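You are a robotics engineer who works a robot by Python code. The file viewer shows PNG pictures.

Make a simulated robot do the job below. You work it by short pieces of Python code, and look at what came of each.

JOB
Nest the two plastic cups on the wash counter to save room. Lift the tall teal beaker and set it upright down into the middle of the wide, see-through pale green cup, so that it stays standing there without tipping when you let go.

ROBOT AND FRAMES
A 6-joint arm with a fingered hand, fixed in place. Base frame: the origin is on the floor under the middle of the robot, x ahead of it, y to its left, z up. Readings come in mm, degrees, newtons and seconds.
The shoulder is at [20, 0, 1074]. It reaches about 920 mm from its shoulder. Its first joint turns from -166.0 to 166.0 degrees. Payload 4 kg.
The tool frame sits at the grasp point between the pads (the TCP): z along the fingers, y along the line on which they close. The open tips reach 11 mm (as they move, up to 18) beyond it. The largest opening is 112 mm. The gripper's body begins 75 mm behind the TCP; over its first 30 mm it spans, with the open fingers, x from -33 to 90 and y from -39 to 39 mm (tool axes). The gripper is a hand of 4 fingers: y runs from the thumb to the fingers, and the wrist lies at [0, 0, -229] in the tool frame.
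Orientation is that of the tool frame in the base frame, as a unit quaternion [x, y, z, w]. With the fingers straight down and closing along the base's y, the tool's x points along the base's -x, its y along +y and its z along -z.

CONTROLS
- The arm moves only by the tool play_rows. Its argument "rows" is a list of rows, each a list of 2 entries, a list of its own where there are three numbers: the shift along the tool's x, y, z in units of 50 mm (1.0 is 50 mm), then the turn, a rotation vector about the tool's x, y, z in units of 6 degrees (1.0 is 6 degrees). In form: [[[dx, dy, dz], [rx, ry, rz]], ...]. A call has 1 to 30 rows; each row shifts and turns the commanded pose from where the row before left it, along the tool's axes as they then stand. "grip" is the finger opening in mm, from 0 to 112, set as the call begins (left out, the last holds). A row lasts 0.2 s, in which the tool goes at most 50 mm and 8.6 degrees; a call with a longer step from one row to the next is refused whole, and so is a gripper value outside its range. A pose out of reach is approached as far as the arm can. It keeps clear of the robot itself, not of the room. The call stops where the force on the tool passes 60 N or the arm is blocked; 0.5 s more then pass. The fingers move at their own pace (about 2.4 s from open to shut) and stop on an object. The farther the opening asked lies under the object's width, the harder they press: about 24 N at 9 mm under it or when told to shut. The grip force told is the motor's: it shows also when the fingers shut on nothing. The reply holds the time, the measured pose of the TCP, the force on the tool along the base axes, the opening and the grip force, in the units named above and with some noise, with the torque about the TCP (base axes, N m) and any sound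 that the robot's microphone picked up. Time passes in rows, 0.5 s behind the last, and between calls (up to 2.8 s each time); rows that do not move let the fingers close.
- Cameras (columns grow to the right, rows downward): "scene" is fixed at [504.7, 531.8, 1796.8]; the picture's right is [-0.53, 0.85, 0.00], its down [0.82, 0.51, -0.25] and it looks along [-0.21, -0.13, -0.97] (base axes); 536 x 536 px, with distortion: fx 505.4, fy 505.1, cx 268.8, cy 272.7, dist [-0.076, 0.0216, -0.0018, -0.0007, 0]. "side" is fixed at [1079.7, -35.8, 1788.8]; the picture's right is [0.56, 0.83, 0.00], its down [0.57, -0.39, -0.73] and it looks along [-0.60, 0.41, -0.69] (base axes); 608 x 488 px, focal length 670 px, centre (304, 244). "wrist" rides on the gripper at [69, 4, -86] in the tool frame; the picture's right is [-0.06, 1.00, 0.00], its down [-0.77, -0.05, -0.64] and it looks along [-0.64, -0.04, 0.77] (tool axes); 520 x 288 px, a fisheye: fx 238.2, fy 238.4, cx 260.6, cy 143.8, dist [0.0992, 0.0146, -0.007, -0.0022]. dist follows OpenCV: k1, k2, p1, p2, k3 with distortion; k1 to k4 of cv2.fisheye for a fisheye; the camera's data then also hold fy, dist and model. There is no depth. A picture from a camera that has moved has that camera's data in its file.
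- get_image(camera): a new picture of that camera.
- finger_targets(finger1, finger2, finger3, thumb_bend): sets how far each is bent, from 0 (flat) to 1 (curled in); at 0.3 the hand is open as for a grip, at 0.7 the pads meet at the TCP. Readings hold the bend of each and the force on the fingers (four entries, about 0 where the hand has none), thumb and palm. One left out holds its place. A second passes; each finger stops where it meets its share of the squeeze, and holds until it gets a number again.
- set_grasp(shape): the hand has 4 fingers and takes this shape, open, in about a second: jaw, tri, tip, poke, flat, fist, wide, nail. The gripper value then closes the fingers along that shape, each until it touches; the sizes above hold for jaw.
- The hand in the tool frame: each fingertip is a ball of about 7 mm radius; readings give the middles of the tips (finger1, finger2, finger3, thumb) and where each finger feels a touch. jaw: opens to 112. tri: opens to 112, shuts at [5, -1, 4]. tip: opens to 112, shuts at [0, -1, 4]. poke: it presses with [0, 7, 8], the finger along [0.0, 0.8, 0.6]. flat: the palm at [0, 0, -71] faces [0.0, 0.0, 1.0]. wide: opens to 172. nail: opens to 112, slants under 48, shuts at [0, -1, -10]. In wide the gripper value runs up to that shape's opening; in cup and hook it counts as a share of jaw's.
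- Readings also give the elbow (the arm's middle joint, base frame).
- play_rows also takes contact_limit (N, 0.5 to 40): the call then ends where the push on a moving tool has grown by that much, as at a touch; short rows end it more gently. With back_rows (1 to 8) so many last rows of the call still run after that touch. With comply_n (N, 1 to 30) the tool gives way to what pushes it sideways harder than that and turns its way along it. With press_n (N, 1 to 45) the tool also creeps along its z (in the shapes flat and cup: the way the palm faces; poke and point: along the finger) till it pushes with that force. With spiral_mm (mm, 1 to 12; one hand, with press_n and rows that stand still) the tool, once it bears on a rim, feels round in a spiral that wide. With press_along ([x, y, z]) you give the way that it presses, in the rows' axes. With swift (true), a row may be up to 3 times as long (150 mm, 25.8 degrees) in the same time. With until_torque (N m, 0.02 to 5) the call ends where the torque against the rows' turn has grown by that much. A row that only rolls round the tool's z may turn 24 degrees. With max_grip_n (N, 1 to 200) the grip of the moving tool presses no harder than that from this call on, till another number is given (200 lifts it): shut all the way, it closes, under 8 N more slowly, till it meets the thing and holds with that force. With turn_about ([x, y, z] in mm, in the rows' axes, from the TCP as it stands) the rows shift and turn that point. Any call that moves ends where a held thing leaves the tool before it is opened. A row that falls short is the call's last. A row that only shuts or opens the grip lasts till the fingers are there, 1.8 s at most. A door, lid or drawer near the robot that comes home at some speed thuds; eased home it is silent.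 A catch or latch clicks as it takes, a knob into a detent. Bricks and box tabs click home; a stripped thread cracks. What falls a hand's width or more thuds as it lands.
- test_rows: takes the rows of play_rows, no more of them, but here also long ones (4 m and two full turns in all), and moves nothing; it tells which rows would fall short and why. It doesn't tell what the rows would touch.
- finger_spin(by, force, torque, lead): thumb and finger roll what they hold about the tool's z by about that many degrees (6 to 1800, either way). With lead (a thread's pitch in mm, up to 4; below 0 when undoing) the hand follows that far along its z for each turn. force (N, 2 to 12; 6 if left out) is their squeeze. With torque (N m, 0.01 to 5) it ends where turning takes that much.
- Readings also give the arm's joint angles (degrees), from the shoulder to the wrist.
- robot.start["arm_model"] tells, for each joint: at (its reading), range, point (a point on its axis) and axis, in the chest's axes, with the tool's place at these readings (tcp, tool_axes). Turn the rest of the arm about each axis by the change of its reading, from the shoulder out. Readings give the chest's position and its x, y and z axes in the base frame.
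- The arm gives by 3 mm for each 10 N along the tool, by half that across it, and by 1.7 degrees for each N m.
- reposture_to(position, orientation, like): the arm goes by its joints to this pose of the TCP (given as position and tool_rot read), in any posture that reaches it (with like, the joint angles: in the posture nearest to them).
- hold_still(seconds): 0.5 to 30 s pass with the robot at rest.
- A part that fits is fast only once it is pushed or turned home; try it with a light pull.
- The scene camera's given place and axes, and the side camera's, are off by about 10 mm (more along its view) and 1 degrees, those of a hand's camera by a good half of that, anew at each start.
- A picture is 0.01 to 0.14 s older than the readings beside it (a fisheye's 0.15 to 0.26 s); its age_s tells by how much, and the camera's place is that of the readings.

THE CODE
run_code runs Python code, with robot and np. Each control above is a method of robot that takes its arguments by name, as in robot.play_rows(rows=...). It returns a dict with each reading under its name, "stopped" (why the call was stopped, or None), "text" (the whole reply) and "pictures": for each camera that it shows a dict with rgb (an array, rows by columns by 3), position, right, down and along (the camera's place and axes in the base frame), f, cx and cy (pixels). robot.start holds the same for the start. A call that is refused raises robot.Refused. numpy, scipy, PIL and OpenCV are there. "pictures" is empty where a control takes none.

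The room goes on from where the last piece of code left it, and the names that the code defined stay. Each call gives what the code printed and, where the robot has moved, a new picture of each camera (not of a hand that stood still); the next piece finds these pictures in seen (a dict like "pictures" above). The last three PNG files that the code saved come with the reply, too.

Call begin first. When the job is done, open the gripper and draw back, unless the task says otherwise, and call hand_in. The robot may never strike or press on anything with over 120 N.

Request:
begin()

```text
The code runs in /workdir/runs/start0.
clock: 0.0
position: [51.7, 396.3, 1154.8]
tool_rot: [0.0, 1.0, 0.0, 0.0]
ft_force: [0.5, 0.4, -0.6]
torque: [0.0, 0.04, 0.0]
grip_width: 111.8
grip_force: 0.2
shape: jaw
bend: [0.3, 0.3, 0.3, 0.3]
finger forces: [0.1, 0.0, 0.0, 0.0, 0.0, 0.1]
fingertips: [[17.9, 62.0, 4.5], [0.0, 62.3, 4.7], [-19.1, 61.7, 5.2], [0.4, -64.3, 3.1]]
joint angles: [-85.5, 9.6, 0.0, 100.3, 0.0, 70.1, -4.5]
elbow: [27.4, 99.1, 1451.1]
chest position: [0.1, -0.4, 1074.6]
chest axes: [[1.0, 0.0, 0.0], [0.0, 1.0, 0.0], [0.0, 0.0, 1.0]]
at 0 s; pictures: scene, wrist, side
```

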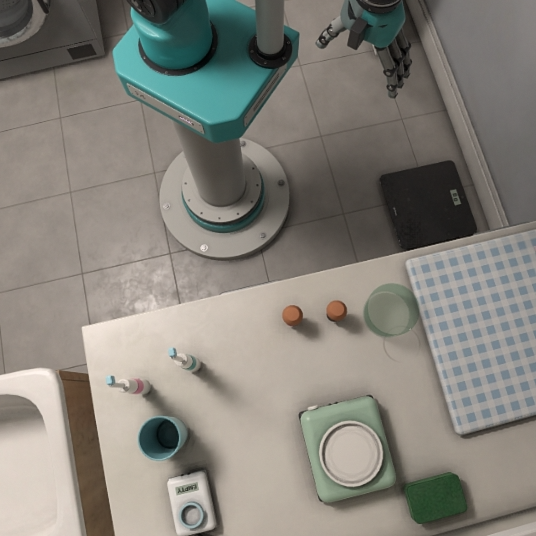

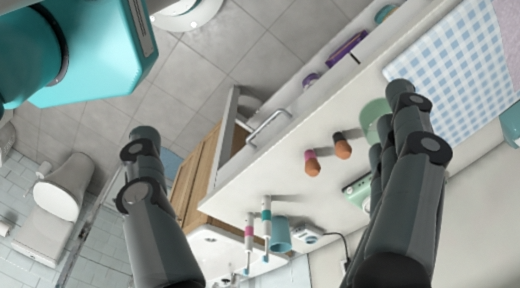

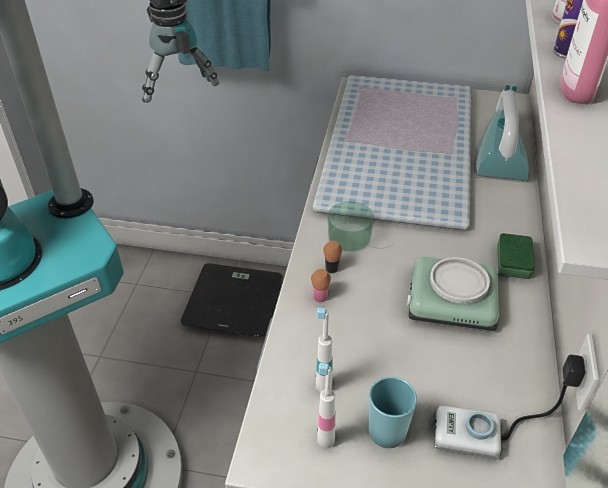

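```python
import numpy as np, cv2
from PIL import Image
S=robot.start
print(S.keys())
for k,v in S.items():
    if k!='pictures': print(k, v)
for c,p in S['pictures'].items():
    print(c,{k:(v if k!='rgb' else v.shape) for k,v in p.items()})
def up(p,box,s,name):
    im=Image.fromarray(np.array(p['rgb']).astype(np.uint8)).crop(box)
    im=im.resize((im.width*s,im.height*s),Image.BICUBIC); im.save(name)
up(S['pictures']['scene'],(80,250,480,536),3,'a.png')
up(S['pictures']['side'],(270,170,570,488),3,'b.png')
```

```text
dict_keys(['stopped', 'text', 'clock', 'position', 'tool_rot', 'ft_force', 'torque', 'grip_width', 'grip_force', 'shape', 'bend', 'finger forces', 'fingertips', 'joint angles', 'elbow', 'chest position', 'chest axes', 'pictures', 'arm_model'])
stopped None
text clock: 0.0
position: [51.7, 396.3, 1154.8]
tool_rot: [0.0, 1.0, 0.0, 0.0]
ft_force: [0.5, 0.4, -0.6]
torque: [0.0, 0.04, 0.0]
grip_width: 111.8
grip_force: 0.2
shape: jaw
bend: [0.3, 0.3, 0.3, 0.3]
finger forces: [0.1, 0.0, 0.0, 0.0, 0.0, 0.1]
fingertips: [[17.9, 62.0, 4.5], [0.0, 62.3, 4.7], [-19.1, 61.7, 5.2], [0.4, -64.3, 3.1]]
joint angles: [-85.5, 9.6, 0.0, 100.3, 0.0, 70.1, -4.5]
elbow: [27.4, 99.1, 1451.1]
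chest position: [0.1, -0.4, 1074.6]
chest axes: [[1.0, 0.0, 0.0], [0.0, 1.0, 0.0], [0.0, 0.0, 1.0]]
clock 0.0
position [51.7, 396.3, 1154.8]
tool_rot [0.0, 1.0, 0.0, 0.0]
ft_force [0.5, 0.4, -0.6]
torque [0.0, 0.04, 0.0]
grip_width 111.8
grip_force 0.2
shape jaw
bend [0.3, 0.3, 0.3, 0.3]
finger forces [0.1, 0.0, 0.0, 0.0, 0.0, 0.1]
fingertips [[17.9, 62.0, 4.5], [0.0, 62.3, 4.7], [-19.1, 61.7, 5.2], [0.4, -64.3, 3.1]]
joint angles [-85.5, 9.6, 0.0, 100.3, 0.0, 70.1, -4.5]
elbow [27.4, 99.1, 1451.1]
chest position [0.1, -0.4, 1074.6]
chest axes [[1.0, 0.0, 0.0], [0.0, 1.0, 0.0], [0.0, 0.0, 1.0]]
arm_model {'at': [-85.45, 9.61, 0.0, 100.25, -0.01, 70.14, -4.54], 'range': [[-164.0, 164.0], [-84.0, 118.0], [0.0, 0.0], [2.0, 147.0], [-84.0, 84.0], [-115.0, 115.0], [-172.0, 172.0]], 'point': [[20.0, 0.0, -164.7], [20.0, 0.0, 0.0], [21.5, 19.4, 114.9], [28.1, 101.3, 376.8], [45.8, 323.8, 335.8], [51.5, 396.6, 309.4], [51.5, 396.6, 239.4]], 'axis': [[0.0, 0.0, -1.0], [-0.9969, 0.0793, 0.0], [0.0, 0.0, 0.0], [-0.9969, 0.0793, 0.0], [-0.0269, -0.3387, -0.9405], [-0.9969, 0.0791, 0.0001], [-0.0001, 0.0, -1.0]], 'slides': [False, False, False, False, False, False, False], 'tcp': [51.5, 396.6, 80.7], 'tool_axes': [[-1.0, -0.0001, 0.0001], [-0.0001, 1.0, 0.0], [-0.0001, 0.0, -1.0]]}
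scene {'position': array([ 504.7,  531.8, 1796.8]), 'right': array([-0.5263,  0.8503,  0.    ]), 'down': array([ 0.8242,  0.5101, -0.246 ]), 'along': array([-0.2092, -0.1295, -0.9693]), 'f': 505.4, 'cx': 268.8, 'cy': 272.7, 'fy': 505.1, 'dist': array([-0.076 ,  0.0216, -0.0018, -0.0007,  0.    ]), 'model': 'radial', 'age_s': 0.021, 'rgb': (536, 536, 3)}
wrist {'position': array([ -18.1,  400.4, 1240.2]), 'right': array([0.064 , 0.998 , 0.0015]), 'down': array([ 0.7651, -0.05  ,  0.6419]), 'along': array([ 0.6407, -0.0399, -0.7668]), 'f': 238.2, 'cx': 260.6, 'cy': 143.8, 'fy': 238.4, 'dist': array([ 0.0992,  0.0146, -0.007 , -0.0022]), 'model': 'fisheye', 'age_s': 0.213, 'rgb': (288, 520, 3)}
side {'position': array([1079.7,  -35.8, 1788.8]), 'right': array([0.5648, 0.8252, 0.    ]), 'down': array([ 0.5654, -0.387 , -0.7284]), 'along': array([-0.6011,  0.4114, -0.6852]), 'f': 670.4, 'cx': 304.0, 'cy': 244.0, 'age_s': 0.042, 'rgb': (488, 608, 3)}
at 0 s; pictures: a.png, b.png
```

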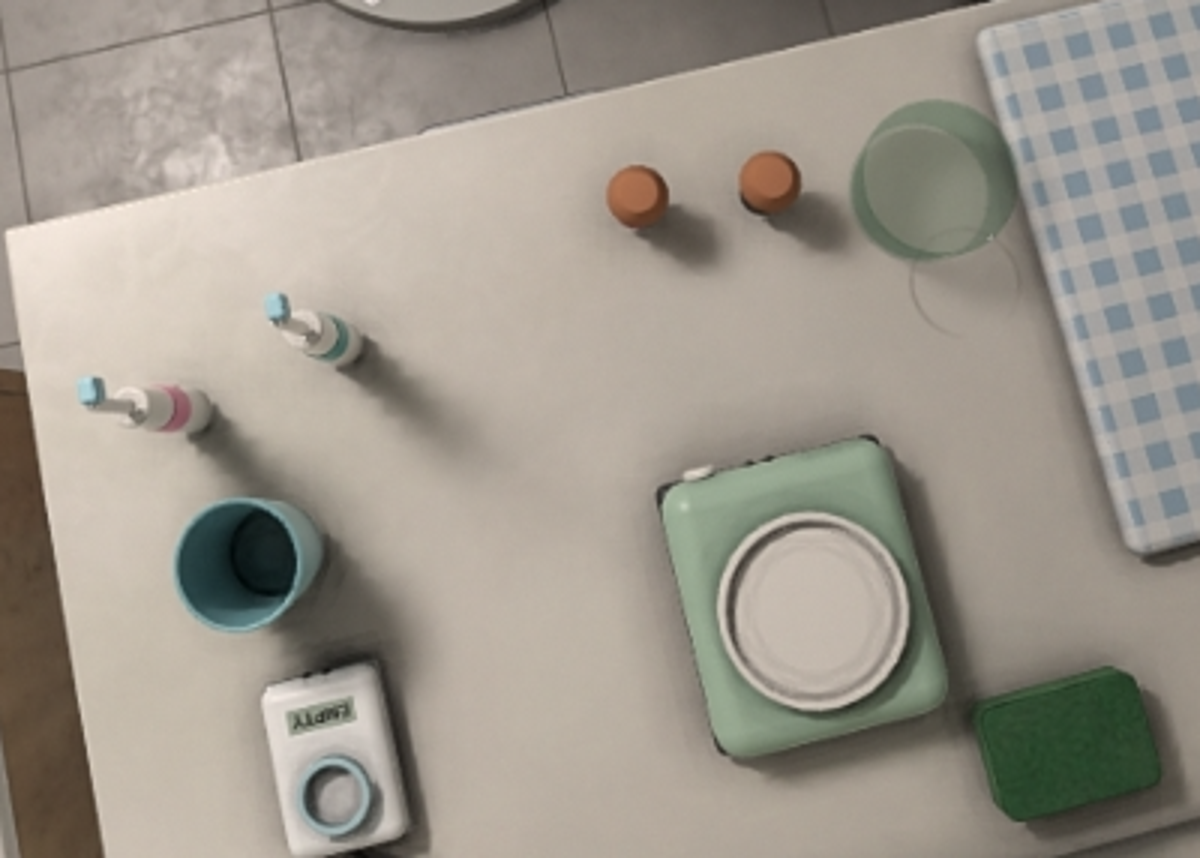

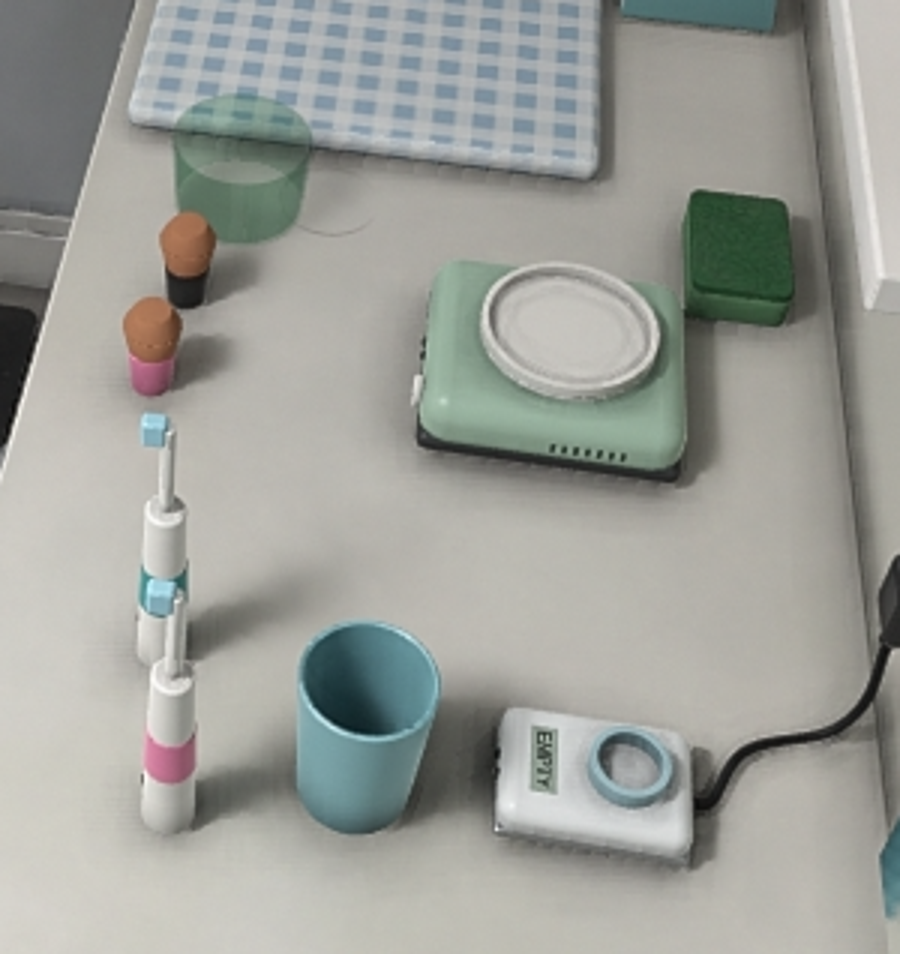

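```python
from scipy.spatial.transform import Rotation as Rot
from scipy.optimize import least_squares
def Rc(p): return np.array([p['right'],p['down'],p['along']],float)
def Kc(p): return np.array([[p['f'],0,p['cx']],[0,p.get('fy',p['f']),p['cy']],[0,0,1.]])
def ray(p,uv):
    uv=np.array(uv,float).reshape(-1,1,2)
    m=p.get('model')
    if m=='fisheye': n=cv2.fisheye.undistortPoints(uv,Kc(p),np.array(p['dist'],float))
    elif m=='radial': n=cv2.undistortPoints(uv,Kc(p),np.array(p['dist'],float))
    else: n=cv2.undistortPoints(uv,Kc(p),None)
    n=n.reshape(-1,2); d=np.c_[n,np.ones(len(n))]@Rc(p)
    d/=np.linalg.norm(d,axis=1)[:,None]
    return d[0] if len(d)==1 else d
def proj(p,X):
    X=np.array(X,float).reshape(-1,3); c=(X-p['position'])@Rc(p).T
    m=p.get('model')
    if m=='fisheye':
        r=np.hypot(c[:,0],c[:,1]); th=np.arctan2(r,c[:,2]); k=p['dist']
        td=th*(1+k[0]*th**2+k[1]*th**4+k[2]*th**6+k[3]*th**8)
        s=td/np.maximum(r,1e-9)
        return np.c_[p['cx']+p['f']*c[:,0]*s,p['cy']+p['fy']*c[:,1]*s]
    d=np.array(p['dist'],float) if m=='radial' else np.zeros(5)
    uv,_=cv2.projectPoints(c.reshape(-1,1,3),np.zeros(3),np.zeros(3),Kc(p),d)
    return uv.reshape(-1,2)
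def tri(obs):
    A=np.zeros((3,3));b=np.zeros(3)
    for p,uv in obs:
        d=ray(p,uv);M=np.eye(3)-np.outer(d,d);A+=M;b+=M@p['position']
    X=np.linalg.solve(A,b)
    return X,[float(np.linalg.norm(np.cross(X-p['position'],ray(p,uv)))) for p,uv in obs]
def onz(p,uv,z):
    d=ray(p,uv); t=(z-p['position'][2])/d[...,2]
    return p['position']+d*np.array(t)[...,None]
sc=S['pictures']['scene'];sd=S['pictures']['side'];wr=S['pictures']['wrist']
A=lambda x,y:(80+(x+.5)/3-.5,250+(y+.5)/3-.5)
B=lambda x,y:(270+(x+.5)/3-.5,170+(y+.5)/3-.5)
pts={'beaker rim':((240,565),(369,680)),'green rim':((937,177),(243,138)),'green bot':((925,190),(241,202)),
'brush1 head':((277,305),(153,422)),'brush2 head':((91,389),(161,590)),'mk1':((637,193),(152,310)),'mk2':((772,179),(188,224)),
'plate':((813,610),(571,325)),'ring':((333,796),(631,762)),'beak bot':((275,552),(352,790))}
for k,(a,b) in pts.items():
    X,e=tri([(sc,A(*a)),(sd,B(*b))]);print(k,X.round(1),np.round(e,1))
```

```text
beaker rim [661.1 411.2 902.1] [5.5 5.5]
green rim [246.  645.8 863.7] [7. 7.]
green bot [239.3 652.  794.5] [8.1 8.1]
brush1 head [ 525.2  368.3 1004.7] [5.6 5.6]
brush2 head [ 612.8  310.4 1003.4] [5.8 5.8]
mk1 [354.3 490.8 872. ] [6.5 6.5]
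mk2 [302.7 557.3 871.6] [6.2 6.2]
plate [511.1 707.6 863.6] [5.7 5.7]
ring [752.1 523.8 841.9] [5.5 5.5]
beak bot [661.  411.1 795.6] [5.9 5.9]
at 0 s; pictures: none, as the robot has not moved
```

```python
for n,uv in [('front L',(82,326)),('front R',(536,222)),('left',(113,535)),('back',(500,519))]:
    print('scene',n,onz(sc,uv,795).round())
for n,uv in [('front near',(226,485)),('front far',(338,80)),('back near',(562,440)),('back far',(530,92))]:
    print('side',n,onz(sd,uv,795).round())
def crop(p,box,s):
    im=Image.fromarray(np.array(p['rgb']).astype(np.uint8)).crop(box)
    return im.resize((im.width*s,im.height*s),Image.BICUBIC)
def cat(ims,name):
    W=sum(i.width for i in ims);H=max(i.height for i in ims);o=Image.new('RGB',(W,H));x=0
    for i in ims:o.paste(i,(x,0));x+=i.width
    o.save(name)
cat([crop(sc,(125,400,205,480),8),crop(sd,(355,370,435,450),8)],'a.png')
cat([crop(sc,(350,270,430,350),8),crop(sd,(310,185,390,265),8)],'b.png')
cat([crop(sc,(300,0,430,110),5),crop(sd,(120,0,240,110),5)],'c.png')
```

```text
scene front L [581. 137. 795.]
scene front R [-108.  827.  795.]
scene left [867. 417. 795.]
scene back [ 466. 1019.  795.]
side front near [593. 149. 795.]
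side front far [-313. 1038.  795.]
side back near [838. 646. 795.]
side back far [  50. 1450.  795.]
at 0 s; pictures: a.png, b.png, c.png
```

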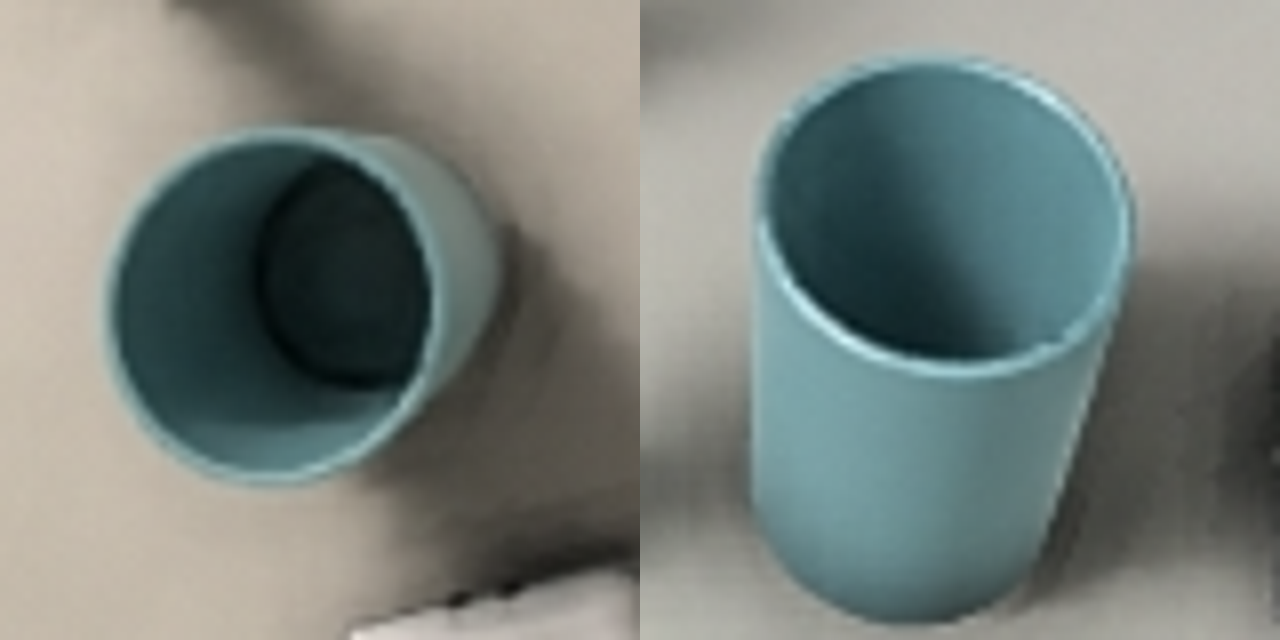

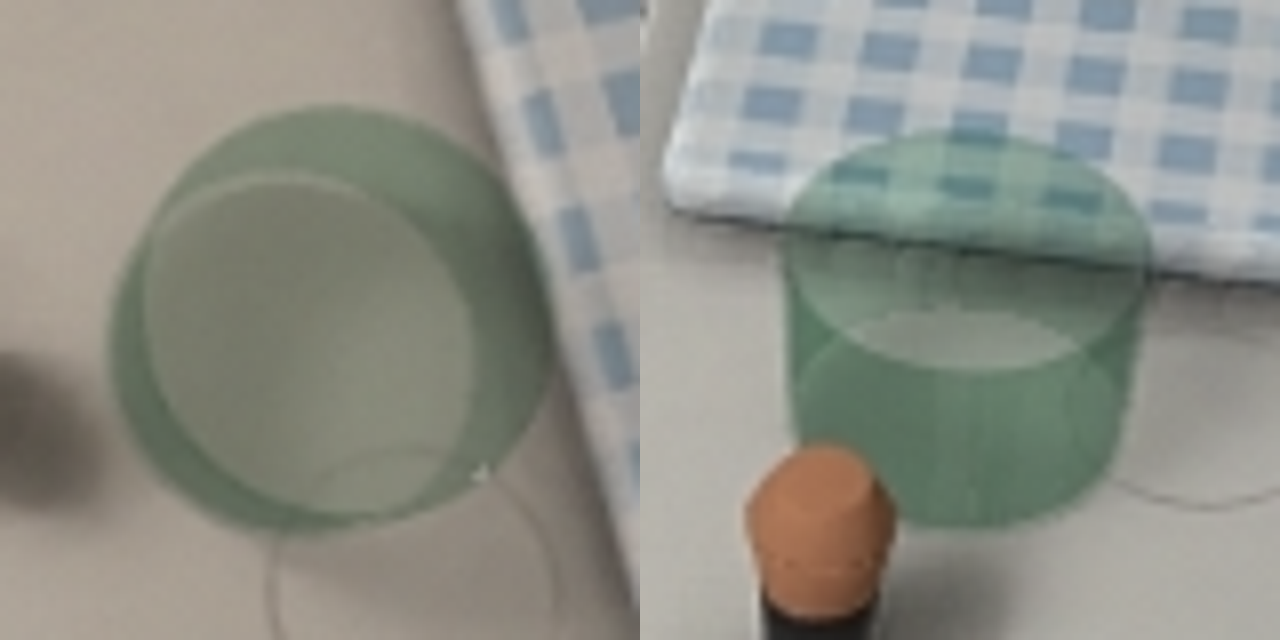

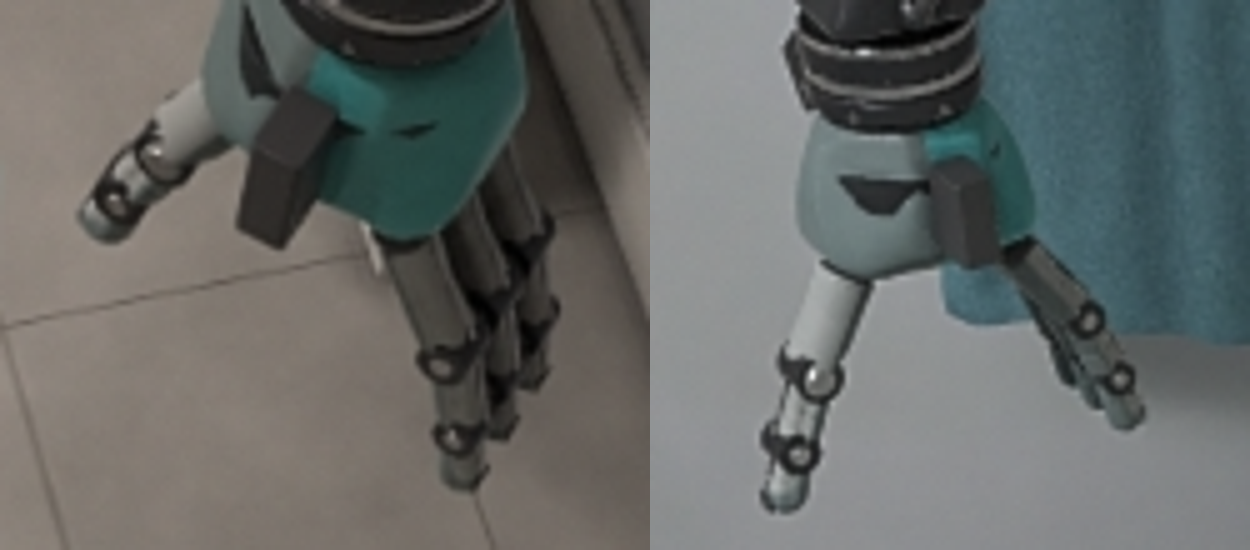

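```python
def cp(o,s,pts,dx=0): return np.array([(o[0]+(x-dx+.5)/s-.5,o[1]+(y+.5)/s-.5) for x,y in pts])
def fitc(obs,x0,fixz=None):
    def f(x):
        r=[]
        for p,uv in obs:
            P=onz(p,uv,x[2] if fixz is None else fixz); r+=list(np.hypot(P[:,0]-x[0],P[:,1]-x[1])-x[3])
        return r
    s=least_squares(f,x0); return s.x.round(1),np.std(s.fun).round(2)
br_sc=cp((125,400),8,[(103,315),(140,195),(270,127),(390,180),(447,305),(405,420),(275,488),(150,432)])
br_sd=cp((355,370),8,[(756,205),(810,95),(930,52),(1060,95),(1136,220),(1090,335),(960,381),(820,325)],640)
bb_sd=cp((355,370),8,[(752,490),(775,560),(830,607),(905,624),(980,605),(1035,555)],640)
bb_sc=cp((125,400),8,[(430,148),(480,195),(502,265),(480,345)])
gr_sc=cp((350,270),8,[(145,290),(165,195),(240,128),(345,104),(470,145),(552,290),(500,445),(360,512),(210,452)])
gr_sd=cp((310,185),8,[(783,240),(840,160),(960,128),(1090,162),(1153,255),(1100,335),(975,370),(850,335)],640)
gb_sc=cp((350,270),8,[(108,350),(160,480),(290,535),(410,490),(474,350),(420,220),(290,170),(170,215)])
gb_sd=cp((310,185),8,[(795,410),(845,335),(955,310),(1070,338),(1122,420),(1075,498),(960,530)],640)
for n,o,z in [('br',[(sc,br_sc),(sd,br_sd)],902),('bb',[(sc,bb_sc),(sd,bb_sd)],795),('gr',[(sc,gr_sc),(sd,gr_sd)],864),('gb',[(sc,gb_sc),(sd,gb_sd)],795)]:
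    x0=[661,411,z,35] if n[0]=='b' else [243,649,z,45]
    print(n,fitc(o,x0),[fitc([q],x0,z) for q in o])
Z=[[0,0,0],[0,0,0]]
r=robot.play_rows(rows=[Z]*5,grip=76)
print(r['text'])
```

```text
br (array([661.9, 410.3, 904.5,  37.1]), np.float64(4.12)) [(array([657.9, 405.9, 902. ,  36.9]), np.float64(0.59)), (array([664.8, 415.8, 901. ,  37. ]), np.float64(0.36))]
bb (array([661.9, 412.2, 807. ,  32.9]), np.float64(3.41)) [(array([657.7, 405.4, 795.5,  32.3]), np.float64(0.09)), (array([661.8, 417.3, 787. ,  30.5]), np.float64(0.41))]
gr (array([242.3, 646.6, 861. ,  49.5]), np.float64(5.53)) [(array([237.9, 641.6, 864. ,  48.8]), np.float64(0.6)), (array([250.9, 650.6, 864. ,  48.4]), np.float64(0.38))]
gb (array([241.3, 647.9, 796.7,  46.4]), np.float64(5.39)) [(array([236.1, 643.3, 827.2,  46.6]), np.float64(0.94)), (array([244.4, 656.3, 795. ,  44.7]), np.float64(0.57))]
clock: 2.1
position: [51.7, 396.3, 1154.8]
tool_rot: [0.0, 1.0, 0.0, 0.0]
ft_force: [-0.8, -0.5, -0.2]
mean force: [-0.04, 0.11, -0.07]
torque: [-0.04, 0.01, -0.01]
grip_width: 74.2
grip_force: 0.0
shape: jaw
bend: [0.43, 0.43, 0.43, 0.44]
finger forces: [0.1, 0.1, 0.0, 0.1, 0.0, 0.0]
fingertips: [[18.7, 44.5, 4.9], [0.2, 44.5, 5.2], [-19.2, 44.7, 4.6], [-0.3, -46.0, 2.6]]
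joint angles: [-85.5, 9.6, 0.0, 100.3, 0.0, 70.1, -4.5]
elbow: [27.4, 99.1, 1451.1]
joints allow a turn about the tool's z of: [170.0, -160.0]
chest position: [0.1, -0.4, 1074.6]
chest axes: [[1.0, 0.0, 0.0], [0.0, 1.0, 0.0], [0.0, 0.0, 1.0]]
at 2 s; pictures: scene, wrist, side
```

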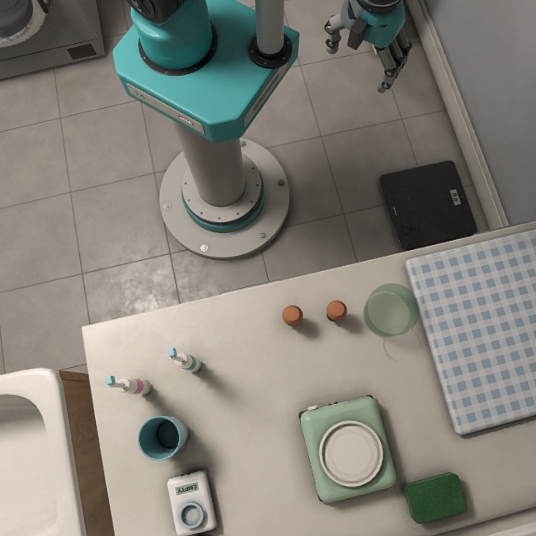

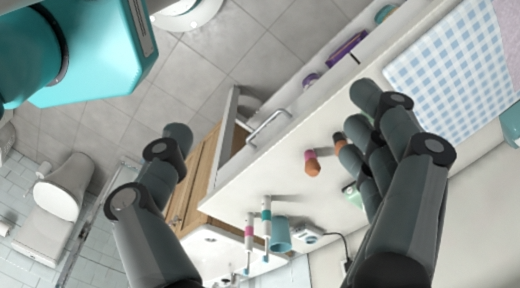

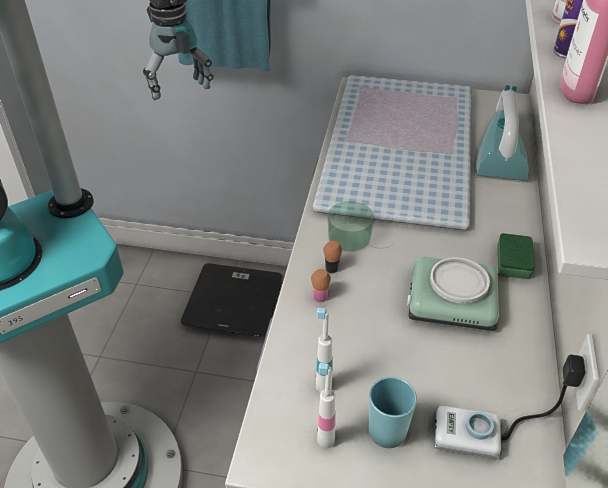

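```python
cur={'p':np.array(r['position'],float),'R':Rot.from_quat(r['tool_rot'])}
def upd(r):
    global last
    last=r
    cur['p']=np.array(r['position'],float);cur['R']=Rot.from_quat(r['tool_rot'])
def ori(az,th):
    a=np.array([np.cos(np.radians(az)),np.sin(np.radians(az)),0]);u=np.array([0,0,1.]);t=np.radians(th)
    z=np.sin(t)*a-np.cos(t)*u;x=np.cos(t)*a+np.sin(t)*u
    return Rot.from_matrix(np.c_[x,np.cross(z,x),z])
def mkrows(p0,R0,p1,R1,step=30,rstep=6,n=None):
    p1=np.array(p1,float);rv=(R0.inv()*R1).as_rotvec()
    if n is None:n=int(max(1,np.ceil(np.linalg.norm(p1-p0)/step),np.ceil(np.degrees(np.linalg.norm(rv))/rstep)))
    rows=[];R=R0
    for i in range(n):
        d=R.inv().apply((p1-p0)/n)
        rows.append([list(map(float,d/50)),list(map(float,np.degrees(rv)/n/6))]);R=R*Rot.from_rotvec(rv/n)
    return rows
def brief(r):
    print({k:r.get(k) for k in ['stopped','clock','position','tool_rot','ft_force','mean force','torque','grip_width','grip_force','joint angles']})
def go(p1,R1=None,step=30,rstep=6,**kw):
    R1=cur['R'] if R1 is None else R1
    rows=mkrows(cur['p'],cur['R'],p1,R1,step,rstep)
    for i in range(0,len(rows),30):
        r=robot.play_rows(rows=rows[i:i+30],**kw);upd(r)
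        if r['stopped']:break
    brief(r);return r
def test(p1,R1):
    return robot.test_rows(rows=mkrows(cur['p'],cur['R'],p1,R1,n=10))['text']
for az,th in [(33,15),(33,20),(33,25),(20,25),(10,25),(0,30),(-20,45),(60,30)]:
    print(az,th,test([661,411,885],ori(az,th)))
print(test([243,649,1000],ori(71,22)))
```

```text
33 15 would fall short: row 10 (row 10: the arm is stretched; short by 13.0 mm and 2.0 degrees; no clear posture reaches the last pose from here; it does with the tool turned by [29.0, -7.0, 5.0] degrees about the base axes)
fingertips at the last pose, as now bent (base frame): [[702.0, 385.0, 885.0], [686.0, 375.0, 880.0], [671.0, 365.0, 875.0], [636.0, 451.0, 882.0]]
33 20 every row is in reach
fingertips at the last pose, as now bent (base frame): [[702.0, 384.0, 887.0], [687.0, 375.0, 880.0], [672.0, 365.0, 874.0], [636.0, 450.0, 882.0]]
33 25 every row is in reach
fingertips at the last pose, as now bent (base frame): [[701.0, 384.0, 888.0], [687.0, 375.0, 880.0], [673.0, 366.0, 872.0], [637.0, 451.0, 882.0]]
20 25 every row is in reach
fingertips at the last pose, as now bent (base frame): [[694.0, 376.0, 889.0], [678.0, 370.0, 881.0], [662.0, 364.0, 873.0], [646.0, 455.0, 882.0]]
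10 25 every row is in reach
fingertips at the last pose, as now bent (base frame): [[688.0, 370.0, 889.0], [671.0, 367.0, 881.0], [654.0, 364.0, 873.0], [654.0, 457.0, 882.0]]
0 30 would fall short: row 7, 8, 9, 10 (row 7: joint 6 at its end (1 is at the shoulder); short by 62.0 mm and 17.0 degrees; another posture of the arm reaches the last pose)
fingertips at the last pose, as now bent (base frame): [[680.0, 367.0, 890.0], [663.0, 366.0, 881.0], [647.0, 366.0, 871.0], [662.0, 457.0, 883.0]]
-20 45 would fall short: row 5, 6, 7, 8, 9, 10 (row 5: joint 4, 6 at its end (1 is at the shoulder); short by 19.0 mm and 5.0 degrees; no clear posture reaches the last pose from here; it does with the tool turned by [10.0, -4.0, 11.0] degrees about the base axes)
fingertips at the last pose, as now bent (base frame): [[661.0, 363.0, 895.0], [649.0, 368.0, 881.0], [636.0, 373.0, 868.0], [678.0, 454.0, 883.0]]
60 30 every row is in reach
fingertips at the last pose, as now bent (base frame): [[709.0, 405.0, 890.0], [701.0, 391.0, 881.0], [692.0, 377.0, 871.0], [621.0, 436.0, 882.0]]
every row is in reach
fingertips at the last pose, as now bent (base frame): [[292.0, 653.0, 1003.0], [286.0, 637.0, 996.0], [280.0, 620.0, 988.0], [200.0, 665.0, 997.0]]
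at 2 s; pictures: scene, wrist, side
```

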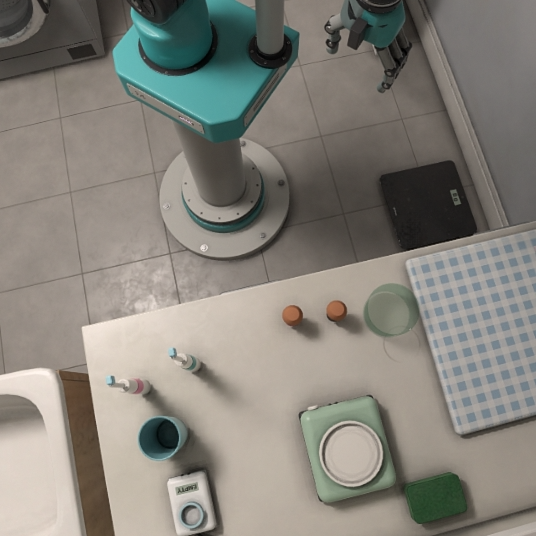

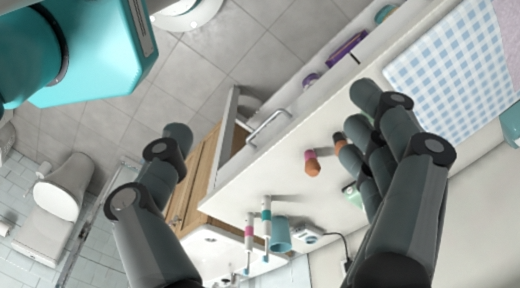

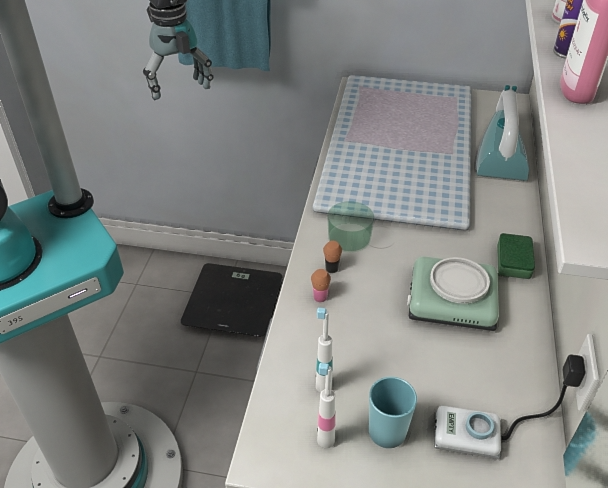

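```python
r=go([243,649,1000],ori(71,22),grip=112)
robot.hold_still(seconds=0.5)
views=[]
def snap():
    d={c:robot.get_image(camera=c)['pictures'][c] for c in ['wrist','scene','side']}
    d['read']=last;views.append(d);return d
v=snap()
crop(v['wrist'],(100,0,420,288),3).save('a.png')
```

```text
{'stopped': None, 'clock': 6.4, 'position': [241.2, 650.8, 1000.6], 'tool_rot': [0.801, 0.568, 0.154, -0.109], 'ft_force': [-0.7, -0.1, -0.5], 'mean force': None, 'torque': [-0.01, 0.04, 0.02], 'grip_width': 111.6, 'grip_force': 0.0, 'joint angles': [-71.3, 47.9, 0.0, 67.5, 0.3, 42.8, 90.2]}
at 7 s; pictures: scene, wrist, side, a.png
```

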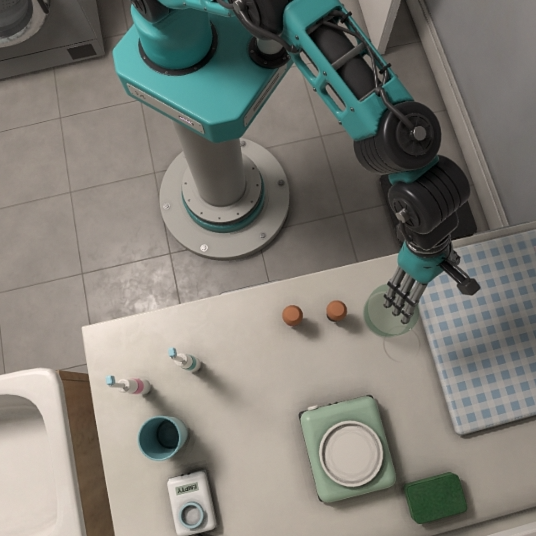

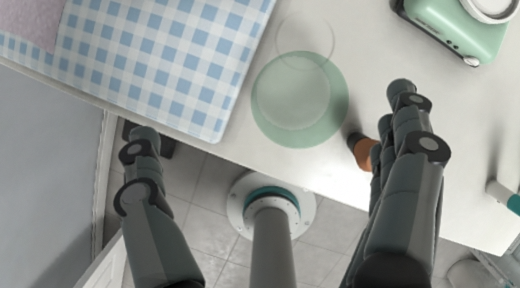

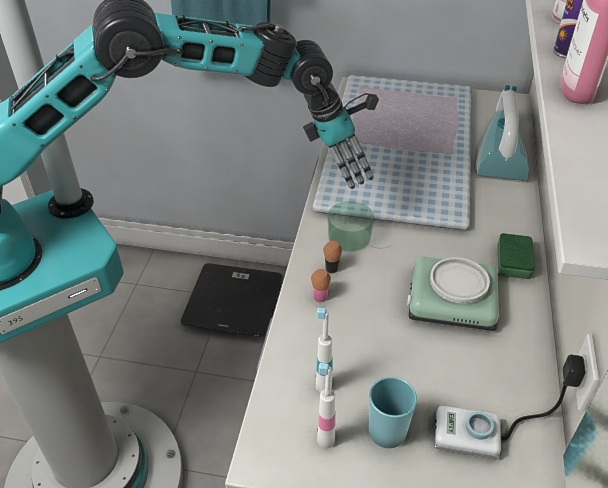

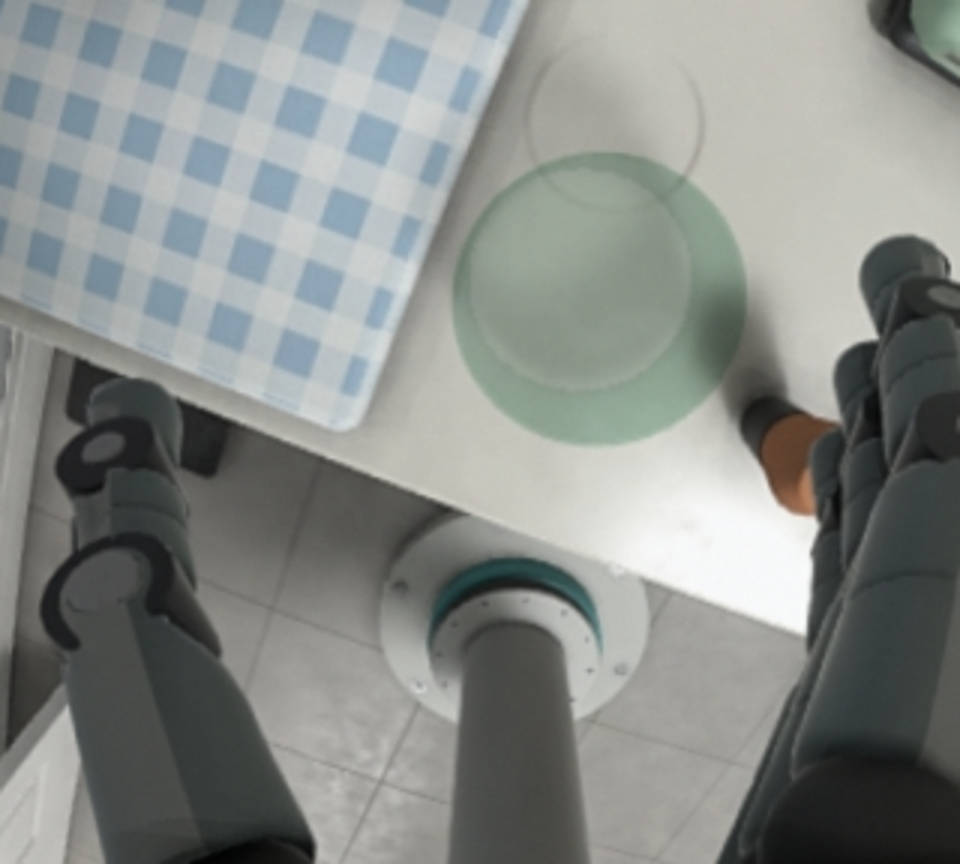

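```python
w=v['wrist'];print({k:x for k,x in w.items() if k!='rgb'})
g0=cp((100,0),3,[(453,295),(490,198),(600,152),(700,193),(747,295),(705,398),(598,445),(495,402)])
g0b=cp((100,0),3,[(470,280),(505,200),(580,168),(660,200),(691,280),(658,360),(580,391),(502,358)])
print(fitc([(w,g0)],[243,649,864,48],864),fitc([(w,g0b)],[243,649,864,48],797))
print(proj(w,[[243,649,864],[243,649,795]]))
def tips(r):
    return np.array(r['position'])+Rot.from_quat(r['tool_rot']).apply(np.array(r['fingertips']))
from PIL import ImageDraw
def mark(p,box,s,Xs,col='red',im=None,rad=3):
    im=crop(p,box,s) if im is None else im;d=ImageDraw.Draw(im)
    for u in proj(p,Xs):
        x=(u[0]-box[0]+.5)*s-.5;y=(u[1]-box[1]+.5)*s-.5;d.ellipse([x-rad,y-rad,x+rad,y+rad],outline=col)
    return im
T=tips(last)
cat([mark(v['scene'],(360,240,460,350),6,T),mark(v['side'],(300,100,400,210),6,T)],'a.png')
mark(w,(0,0,520,288),2,T).save('b.png')
```

```text
{'position': array([ 256.2,  677.8, 1104.2]), 'right': array([ 0.9241, -0.3816, -0.0206]), 'down': array([-0.3568, -0.8809,  0.311 ]), 'along': array([-0.1368, -0.28  , -0.9503]), 'f': 238.2, 'cx': 260.6, 'cy': 143.8, 'fy': 238.4, 'dist': array([ 0.0992,  0.0146, -0.007 , -0.0022]), 'model': 'fisheye', 'age_s': 0.21}
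(array([ 276.2,  634.1, -261.3,   50.3]), np.float64(0.5)) (array([ 277.2,  633.6, 1954.6,   48. ]), np.float64(0.25))
[[264.31070462  99.49078255]
 [264.60413061  92.49277759]]
at 7 s; pictures: a.png, b.png
```

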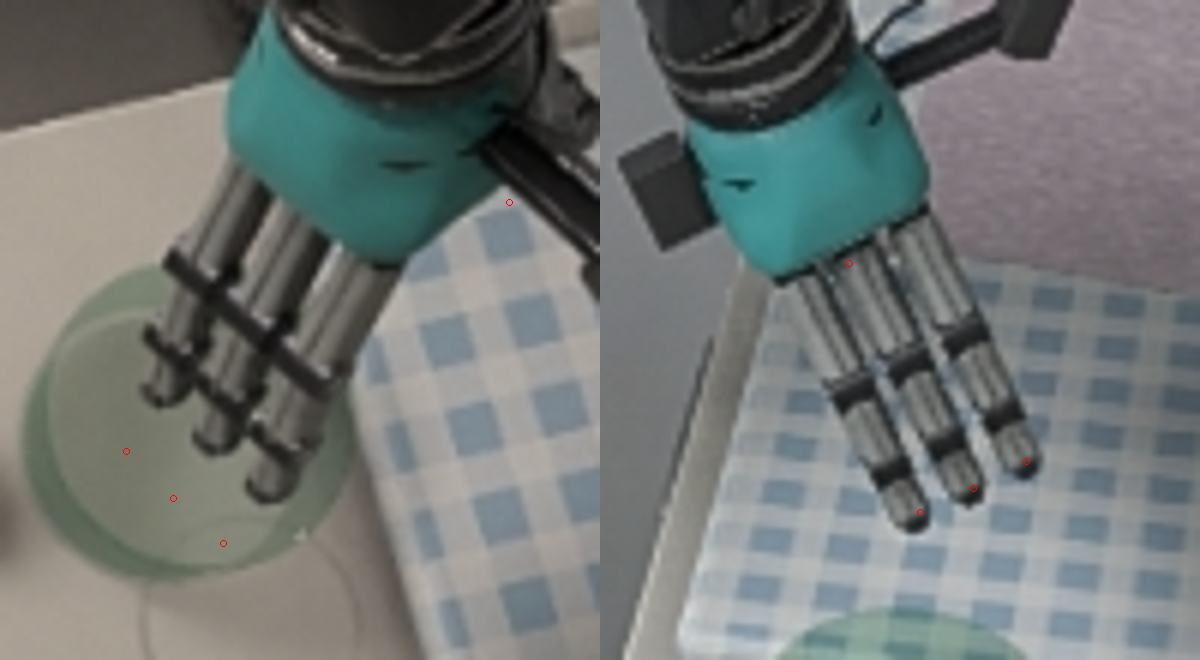

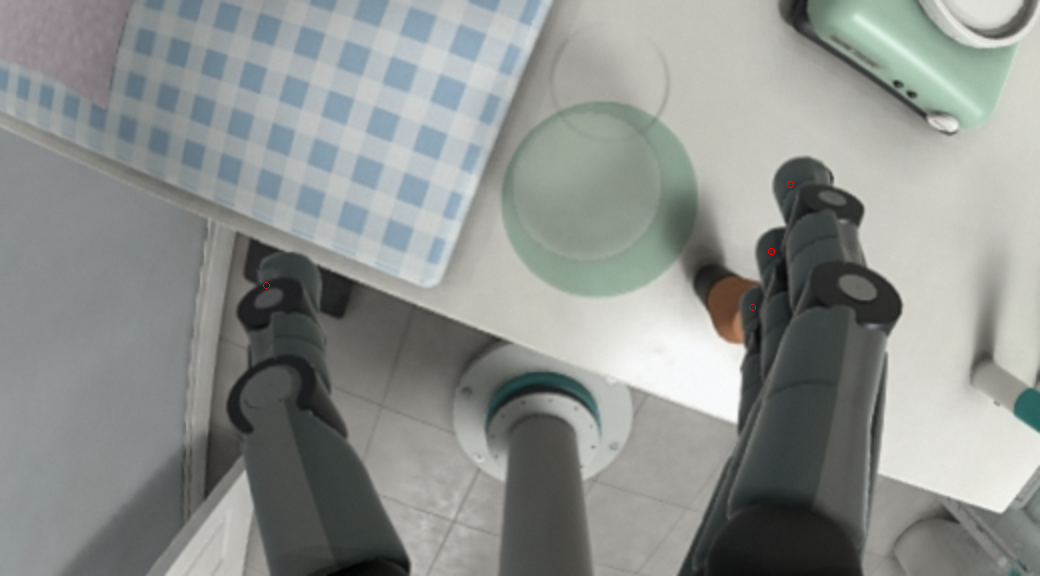

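```python
for p,az,th in [([276,634,990],68,22),([300,690,990],68,30),([240,580,990],68,22),([276,634,990],130,0),([276,634,990],20,10)]:
    t=test(p,ori(az,th)).split('\n')[0];print(t)
    if not t.startswith('every'):continue
    r=go(p,ori(az,th));r=robot.hold_still(seconds=0.5);upd(r);snap()
ims=[crop(v['wrist'],(0,0,520,288),1) for v in views]
o=Image.new('RGB',(1040,288*3))
for i,im in enumerate(ims):o.paste(im,(520*(i%2),288*(i//2)))
o.save('a.png')
```

```text
every row is in reach
{'stopped': None, 'clock': 7.7, 'position': [277.9, 631.8, 990.2], 'tool_rot': [0.813, 0.55, 0.159, -0.11], 'ft_force': [0.5, 0.3, -1.5], 'mean force': None, 'torque': [0.0, 0.0, -0.03], 'grip_width': 111.6, 'grip_force': 0.0, 'joint angles': [-67.6, 47.4, 0.0, 70.5, -0.7, 39.9, 90.0]}
every row is in reach
{'stopped': None, 'clock': 9.2, 'position': [299.1, 688.6, 988.3], 'tool_rot': [0.802, 0.54, 0.215, -0.141], 'ft_force': [0.2, 0.1, -0.4], 'mean force': None, 'torque': [-0.01, 0.01, -0.01], 'grip_width': 111.6, 'grip_force': 0.0, 'joint angles': [-68.1, 54.4, 0.0, 58.6, 0.4, 37.2, 89.7]}
every row is in reach
{'stopped': None, 'clock': 11.1, 'position': [241.1, 579.2, 991.0], 'tool_rot': [0.814, 0.548, 0.16, -0.109], 'ft_force': [0.3, 0.3, 0.1], 'mean force': None, 'torque': [0.0, 0.01, 0.03], 'grip_width': 111.6, 'grip_force': 0.0, 'joint angles': [-69.3, 38.6, 0.0, 88.6, 0.5, 30.6, 91.1]}
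would fall short: row 10 (row 10: the arm is stretched; short by 4.0 mm and 3.0 degrees; no clear posture reaches the last pose from here; it does with the tool turned by [15.0, -1.0, 0.0] degrees about the base axes)
every row is in reach
{'stopped': None, 'clock': 13.9, 'position': [275.2, 636.7, 989.0], 'tool_rot': [0.981, 0.176, 0.081, -0.017], 'ft_force': [-0.1, -0.3, -0.9], 'mean force': None, 'torque': [0.0, 0.02, 0.0], 'grip_width': 111.6, 'grip_force': 0.0, 'joint angles': [-74.2, 64.5, 0.0, 31.5, 32.7, 76.0, 111.4]}
at 14 s; pictures: scene, wrist, side, a.png
```

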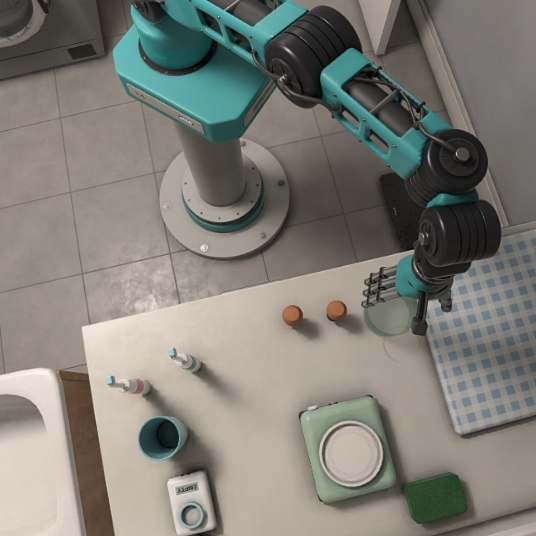

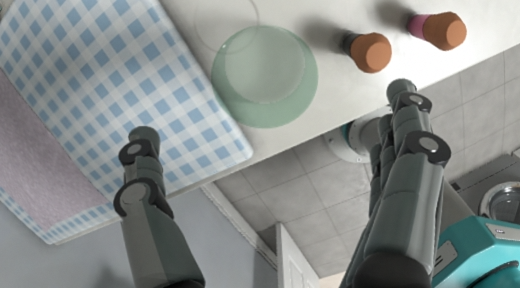

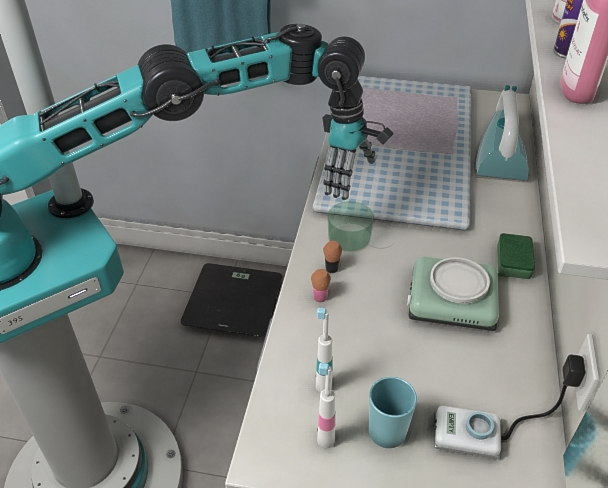

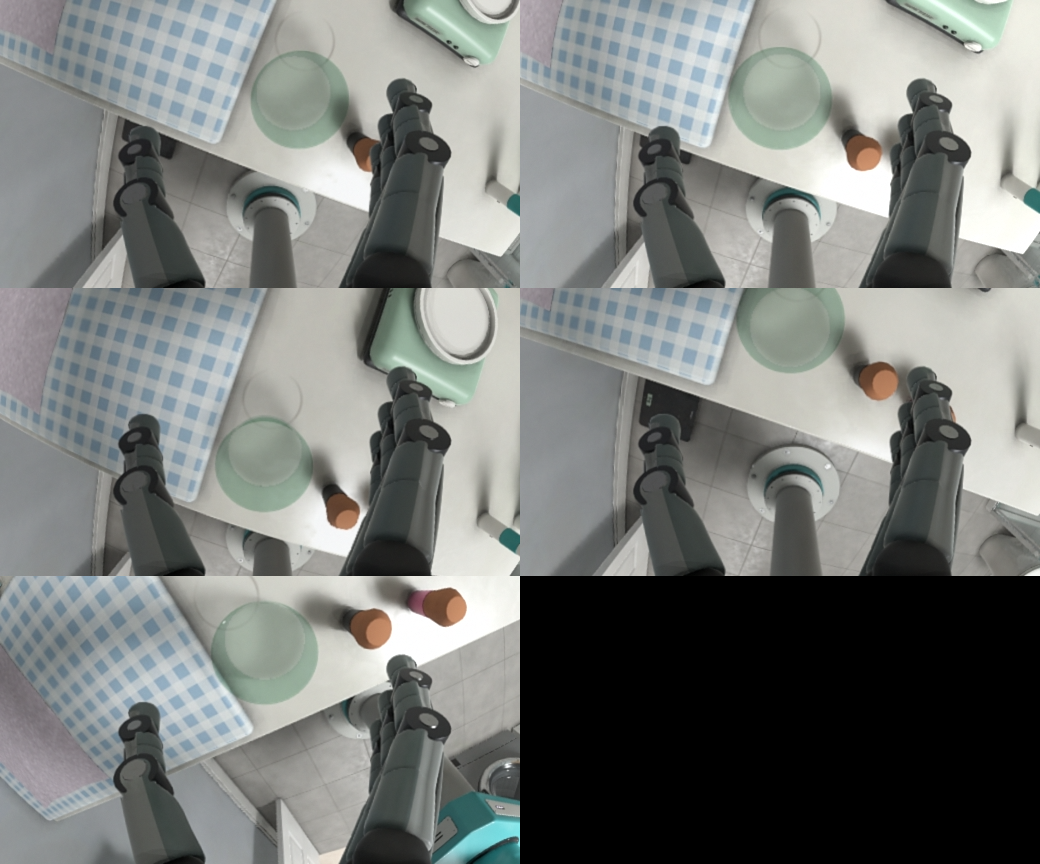

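```python
def greenc(p,guess):
    im=cv2.GaussianBlur(np.array(p['rgb']).astype(np.float32),(0,0),0.7)
    g=im[...,1]-(im[...,0]+im[...,2])/2
    m=(g>9).astype(np.uint8)
    m=cv2.morphologyEx(m,cv2.MORPH_OPEN,np.ones((3,3),np.uint8))
    cs,_=cv2.findContours(m,cv2.RETR_EXTERNAL,cv2.CHAIN_APPROX_NONE)
    u=proj(p,guess)[0]
    c=min([c for c in cs if len(c)>100],key=lambda c:np.linalg.norm(c[:,0].mean(0)-u))[:,0].astype(float)
    return c[(c[:,1]>2)&(c[:,1]<285)]
G=[(v['wrist'],greenc(v['wrist'],[276,634,870])) for v in views]
def fitr(obs,x0):
    def f(x):
        r=[]
        for p,uv in obs:
            P=onz(p,uv,x[2]); r+=list(np.hypot(P[:,0]-x[0],P[:,1]-x[1])-x[3])
        return r
    s=least_squares(f,x0,loss='soft_l1',f_scale=0.7); return s.x.round(1),np.std(s.fun).round(2)
x,e=fitr(G,[276,634,870,48]);print(x,e)
for o in G: print(fitc([o],x,x[2]))
o=Image.new('RGB',(1040,288*3))
for i,(p,c) in enumerate(G):
    a=np.array(p['rgb']).astype(np.uint8).copy();a[c[:,1].astype(int),c[:,0].astype(int)]=(255,0,0)
    o.paste(Image.fromarray(a),(520*(i%2),288*(i//2)))
o.save('a.png')
def gos(p,R=None,**kw):
    r=go(p,R,**kw)
    if r['stopped']: return r
    r=robot.hold_still(seconds=0.5);upd(r);print('  settled',r['position'],r.get('mean force'));return r
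gos([300,620,1120],ori(62,25))
print(test([560,520,1120],ori(44,30)))
print(test([670,405,1090],ori(32,35)))
```

```text
[274.1 636.  880.2  47. ] 1.34
(array([274.7, 636.8, 880.3,  47. ]), np.float64(0.48))
(array([274. , 636.3, 880.2,  46.9]), np.float64(0.4))
(array([274.7, 636.9, 880.2,  47.3]), np.float64(0.94))
(array([274.3, 635. , 880.2,  46.7]), np.float64(0.67))
(array([272.1, 633.5, 880.2,  47.1]), np.float64(0.37))
{'stopped': None, 'clock': 16.5, 'position': [300.9, 620.5, 1121.7], 'tool_rot': [0.837, 0.504, 0.187, -0.107], 'ft_force': [-0.5, -0.9, 0.7], 'mean force': None, 'torque': [-0.02, 0.05, -0.01], 'grip_width': 111.6, 'grip_force': 0.1, 'joint angles': [-67.0, 40.8, 0.0, 59.1, 4.4, 55.2, 90.7]}
  settled [300.8, 620.6, 1121.7] [0.21, -0.06, 0.29]
every row is in reach
fingertips at the last pose, as now bent (base frame): [[616.0, 488.0, 1124.0], [604.0, 476.0, 1115.0], [593.0, 465.0, 1105.0], [515.0, 567.0, 1116.0]]
every row is in reach
fingertips at the last pose, as now bent (base frame): [[718.0, 361.0, 1095.0], [704.0, 353.0, 1084.0], [691.0, 345.0, 1073.0], [636.0, 460.0, 1086.0]]
at 17 s; pictures: scene, wrist, side, a.png
```

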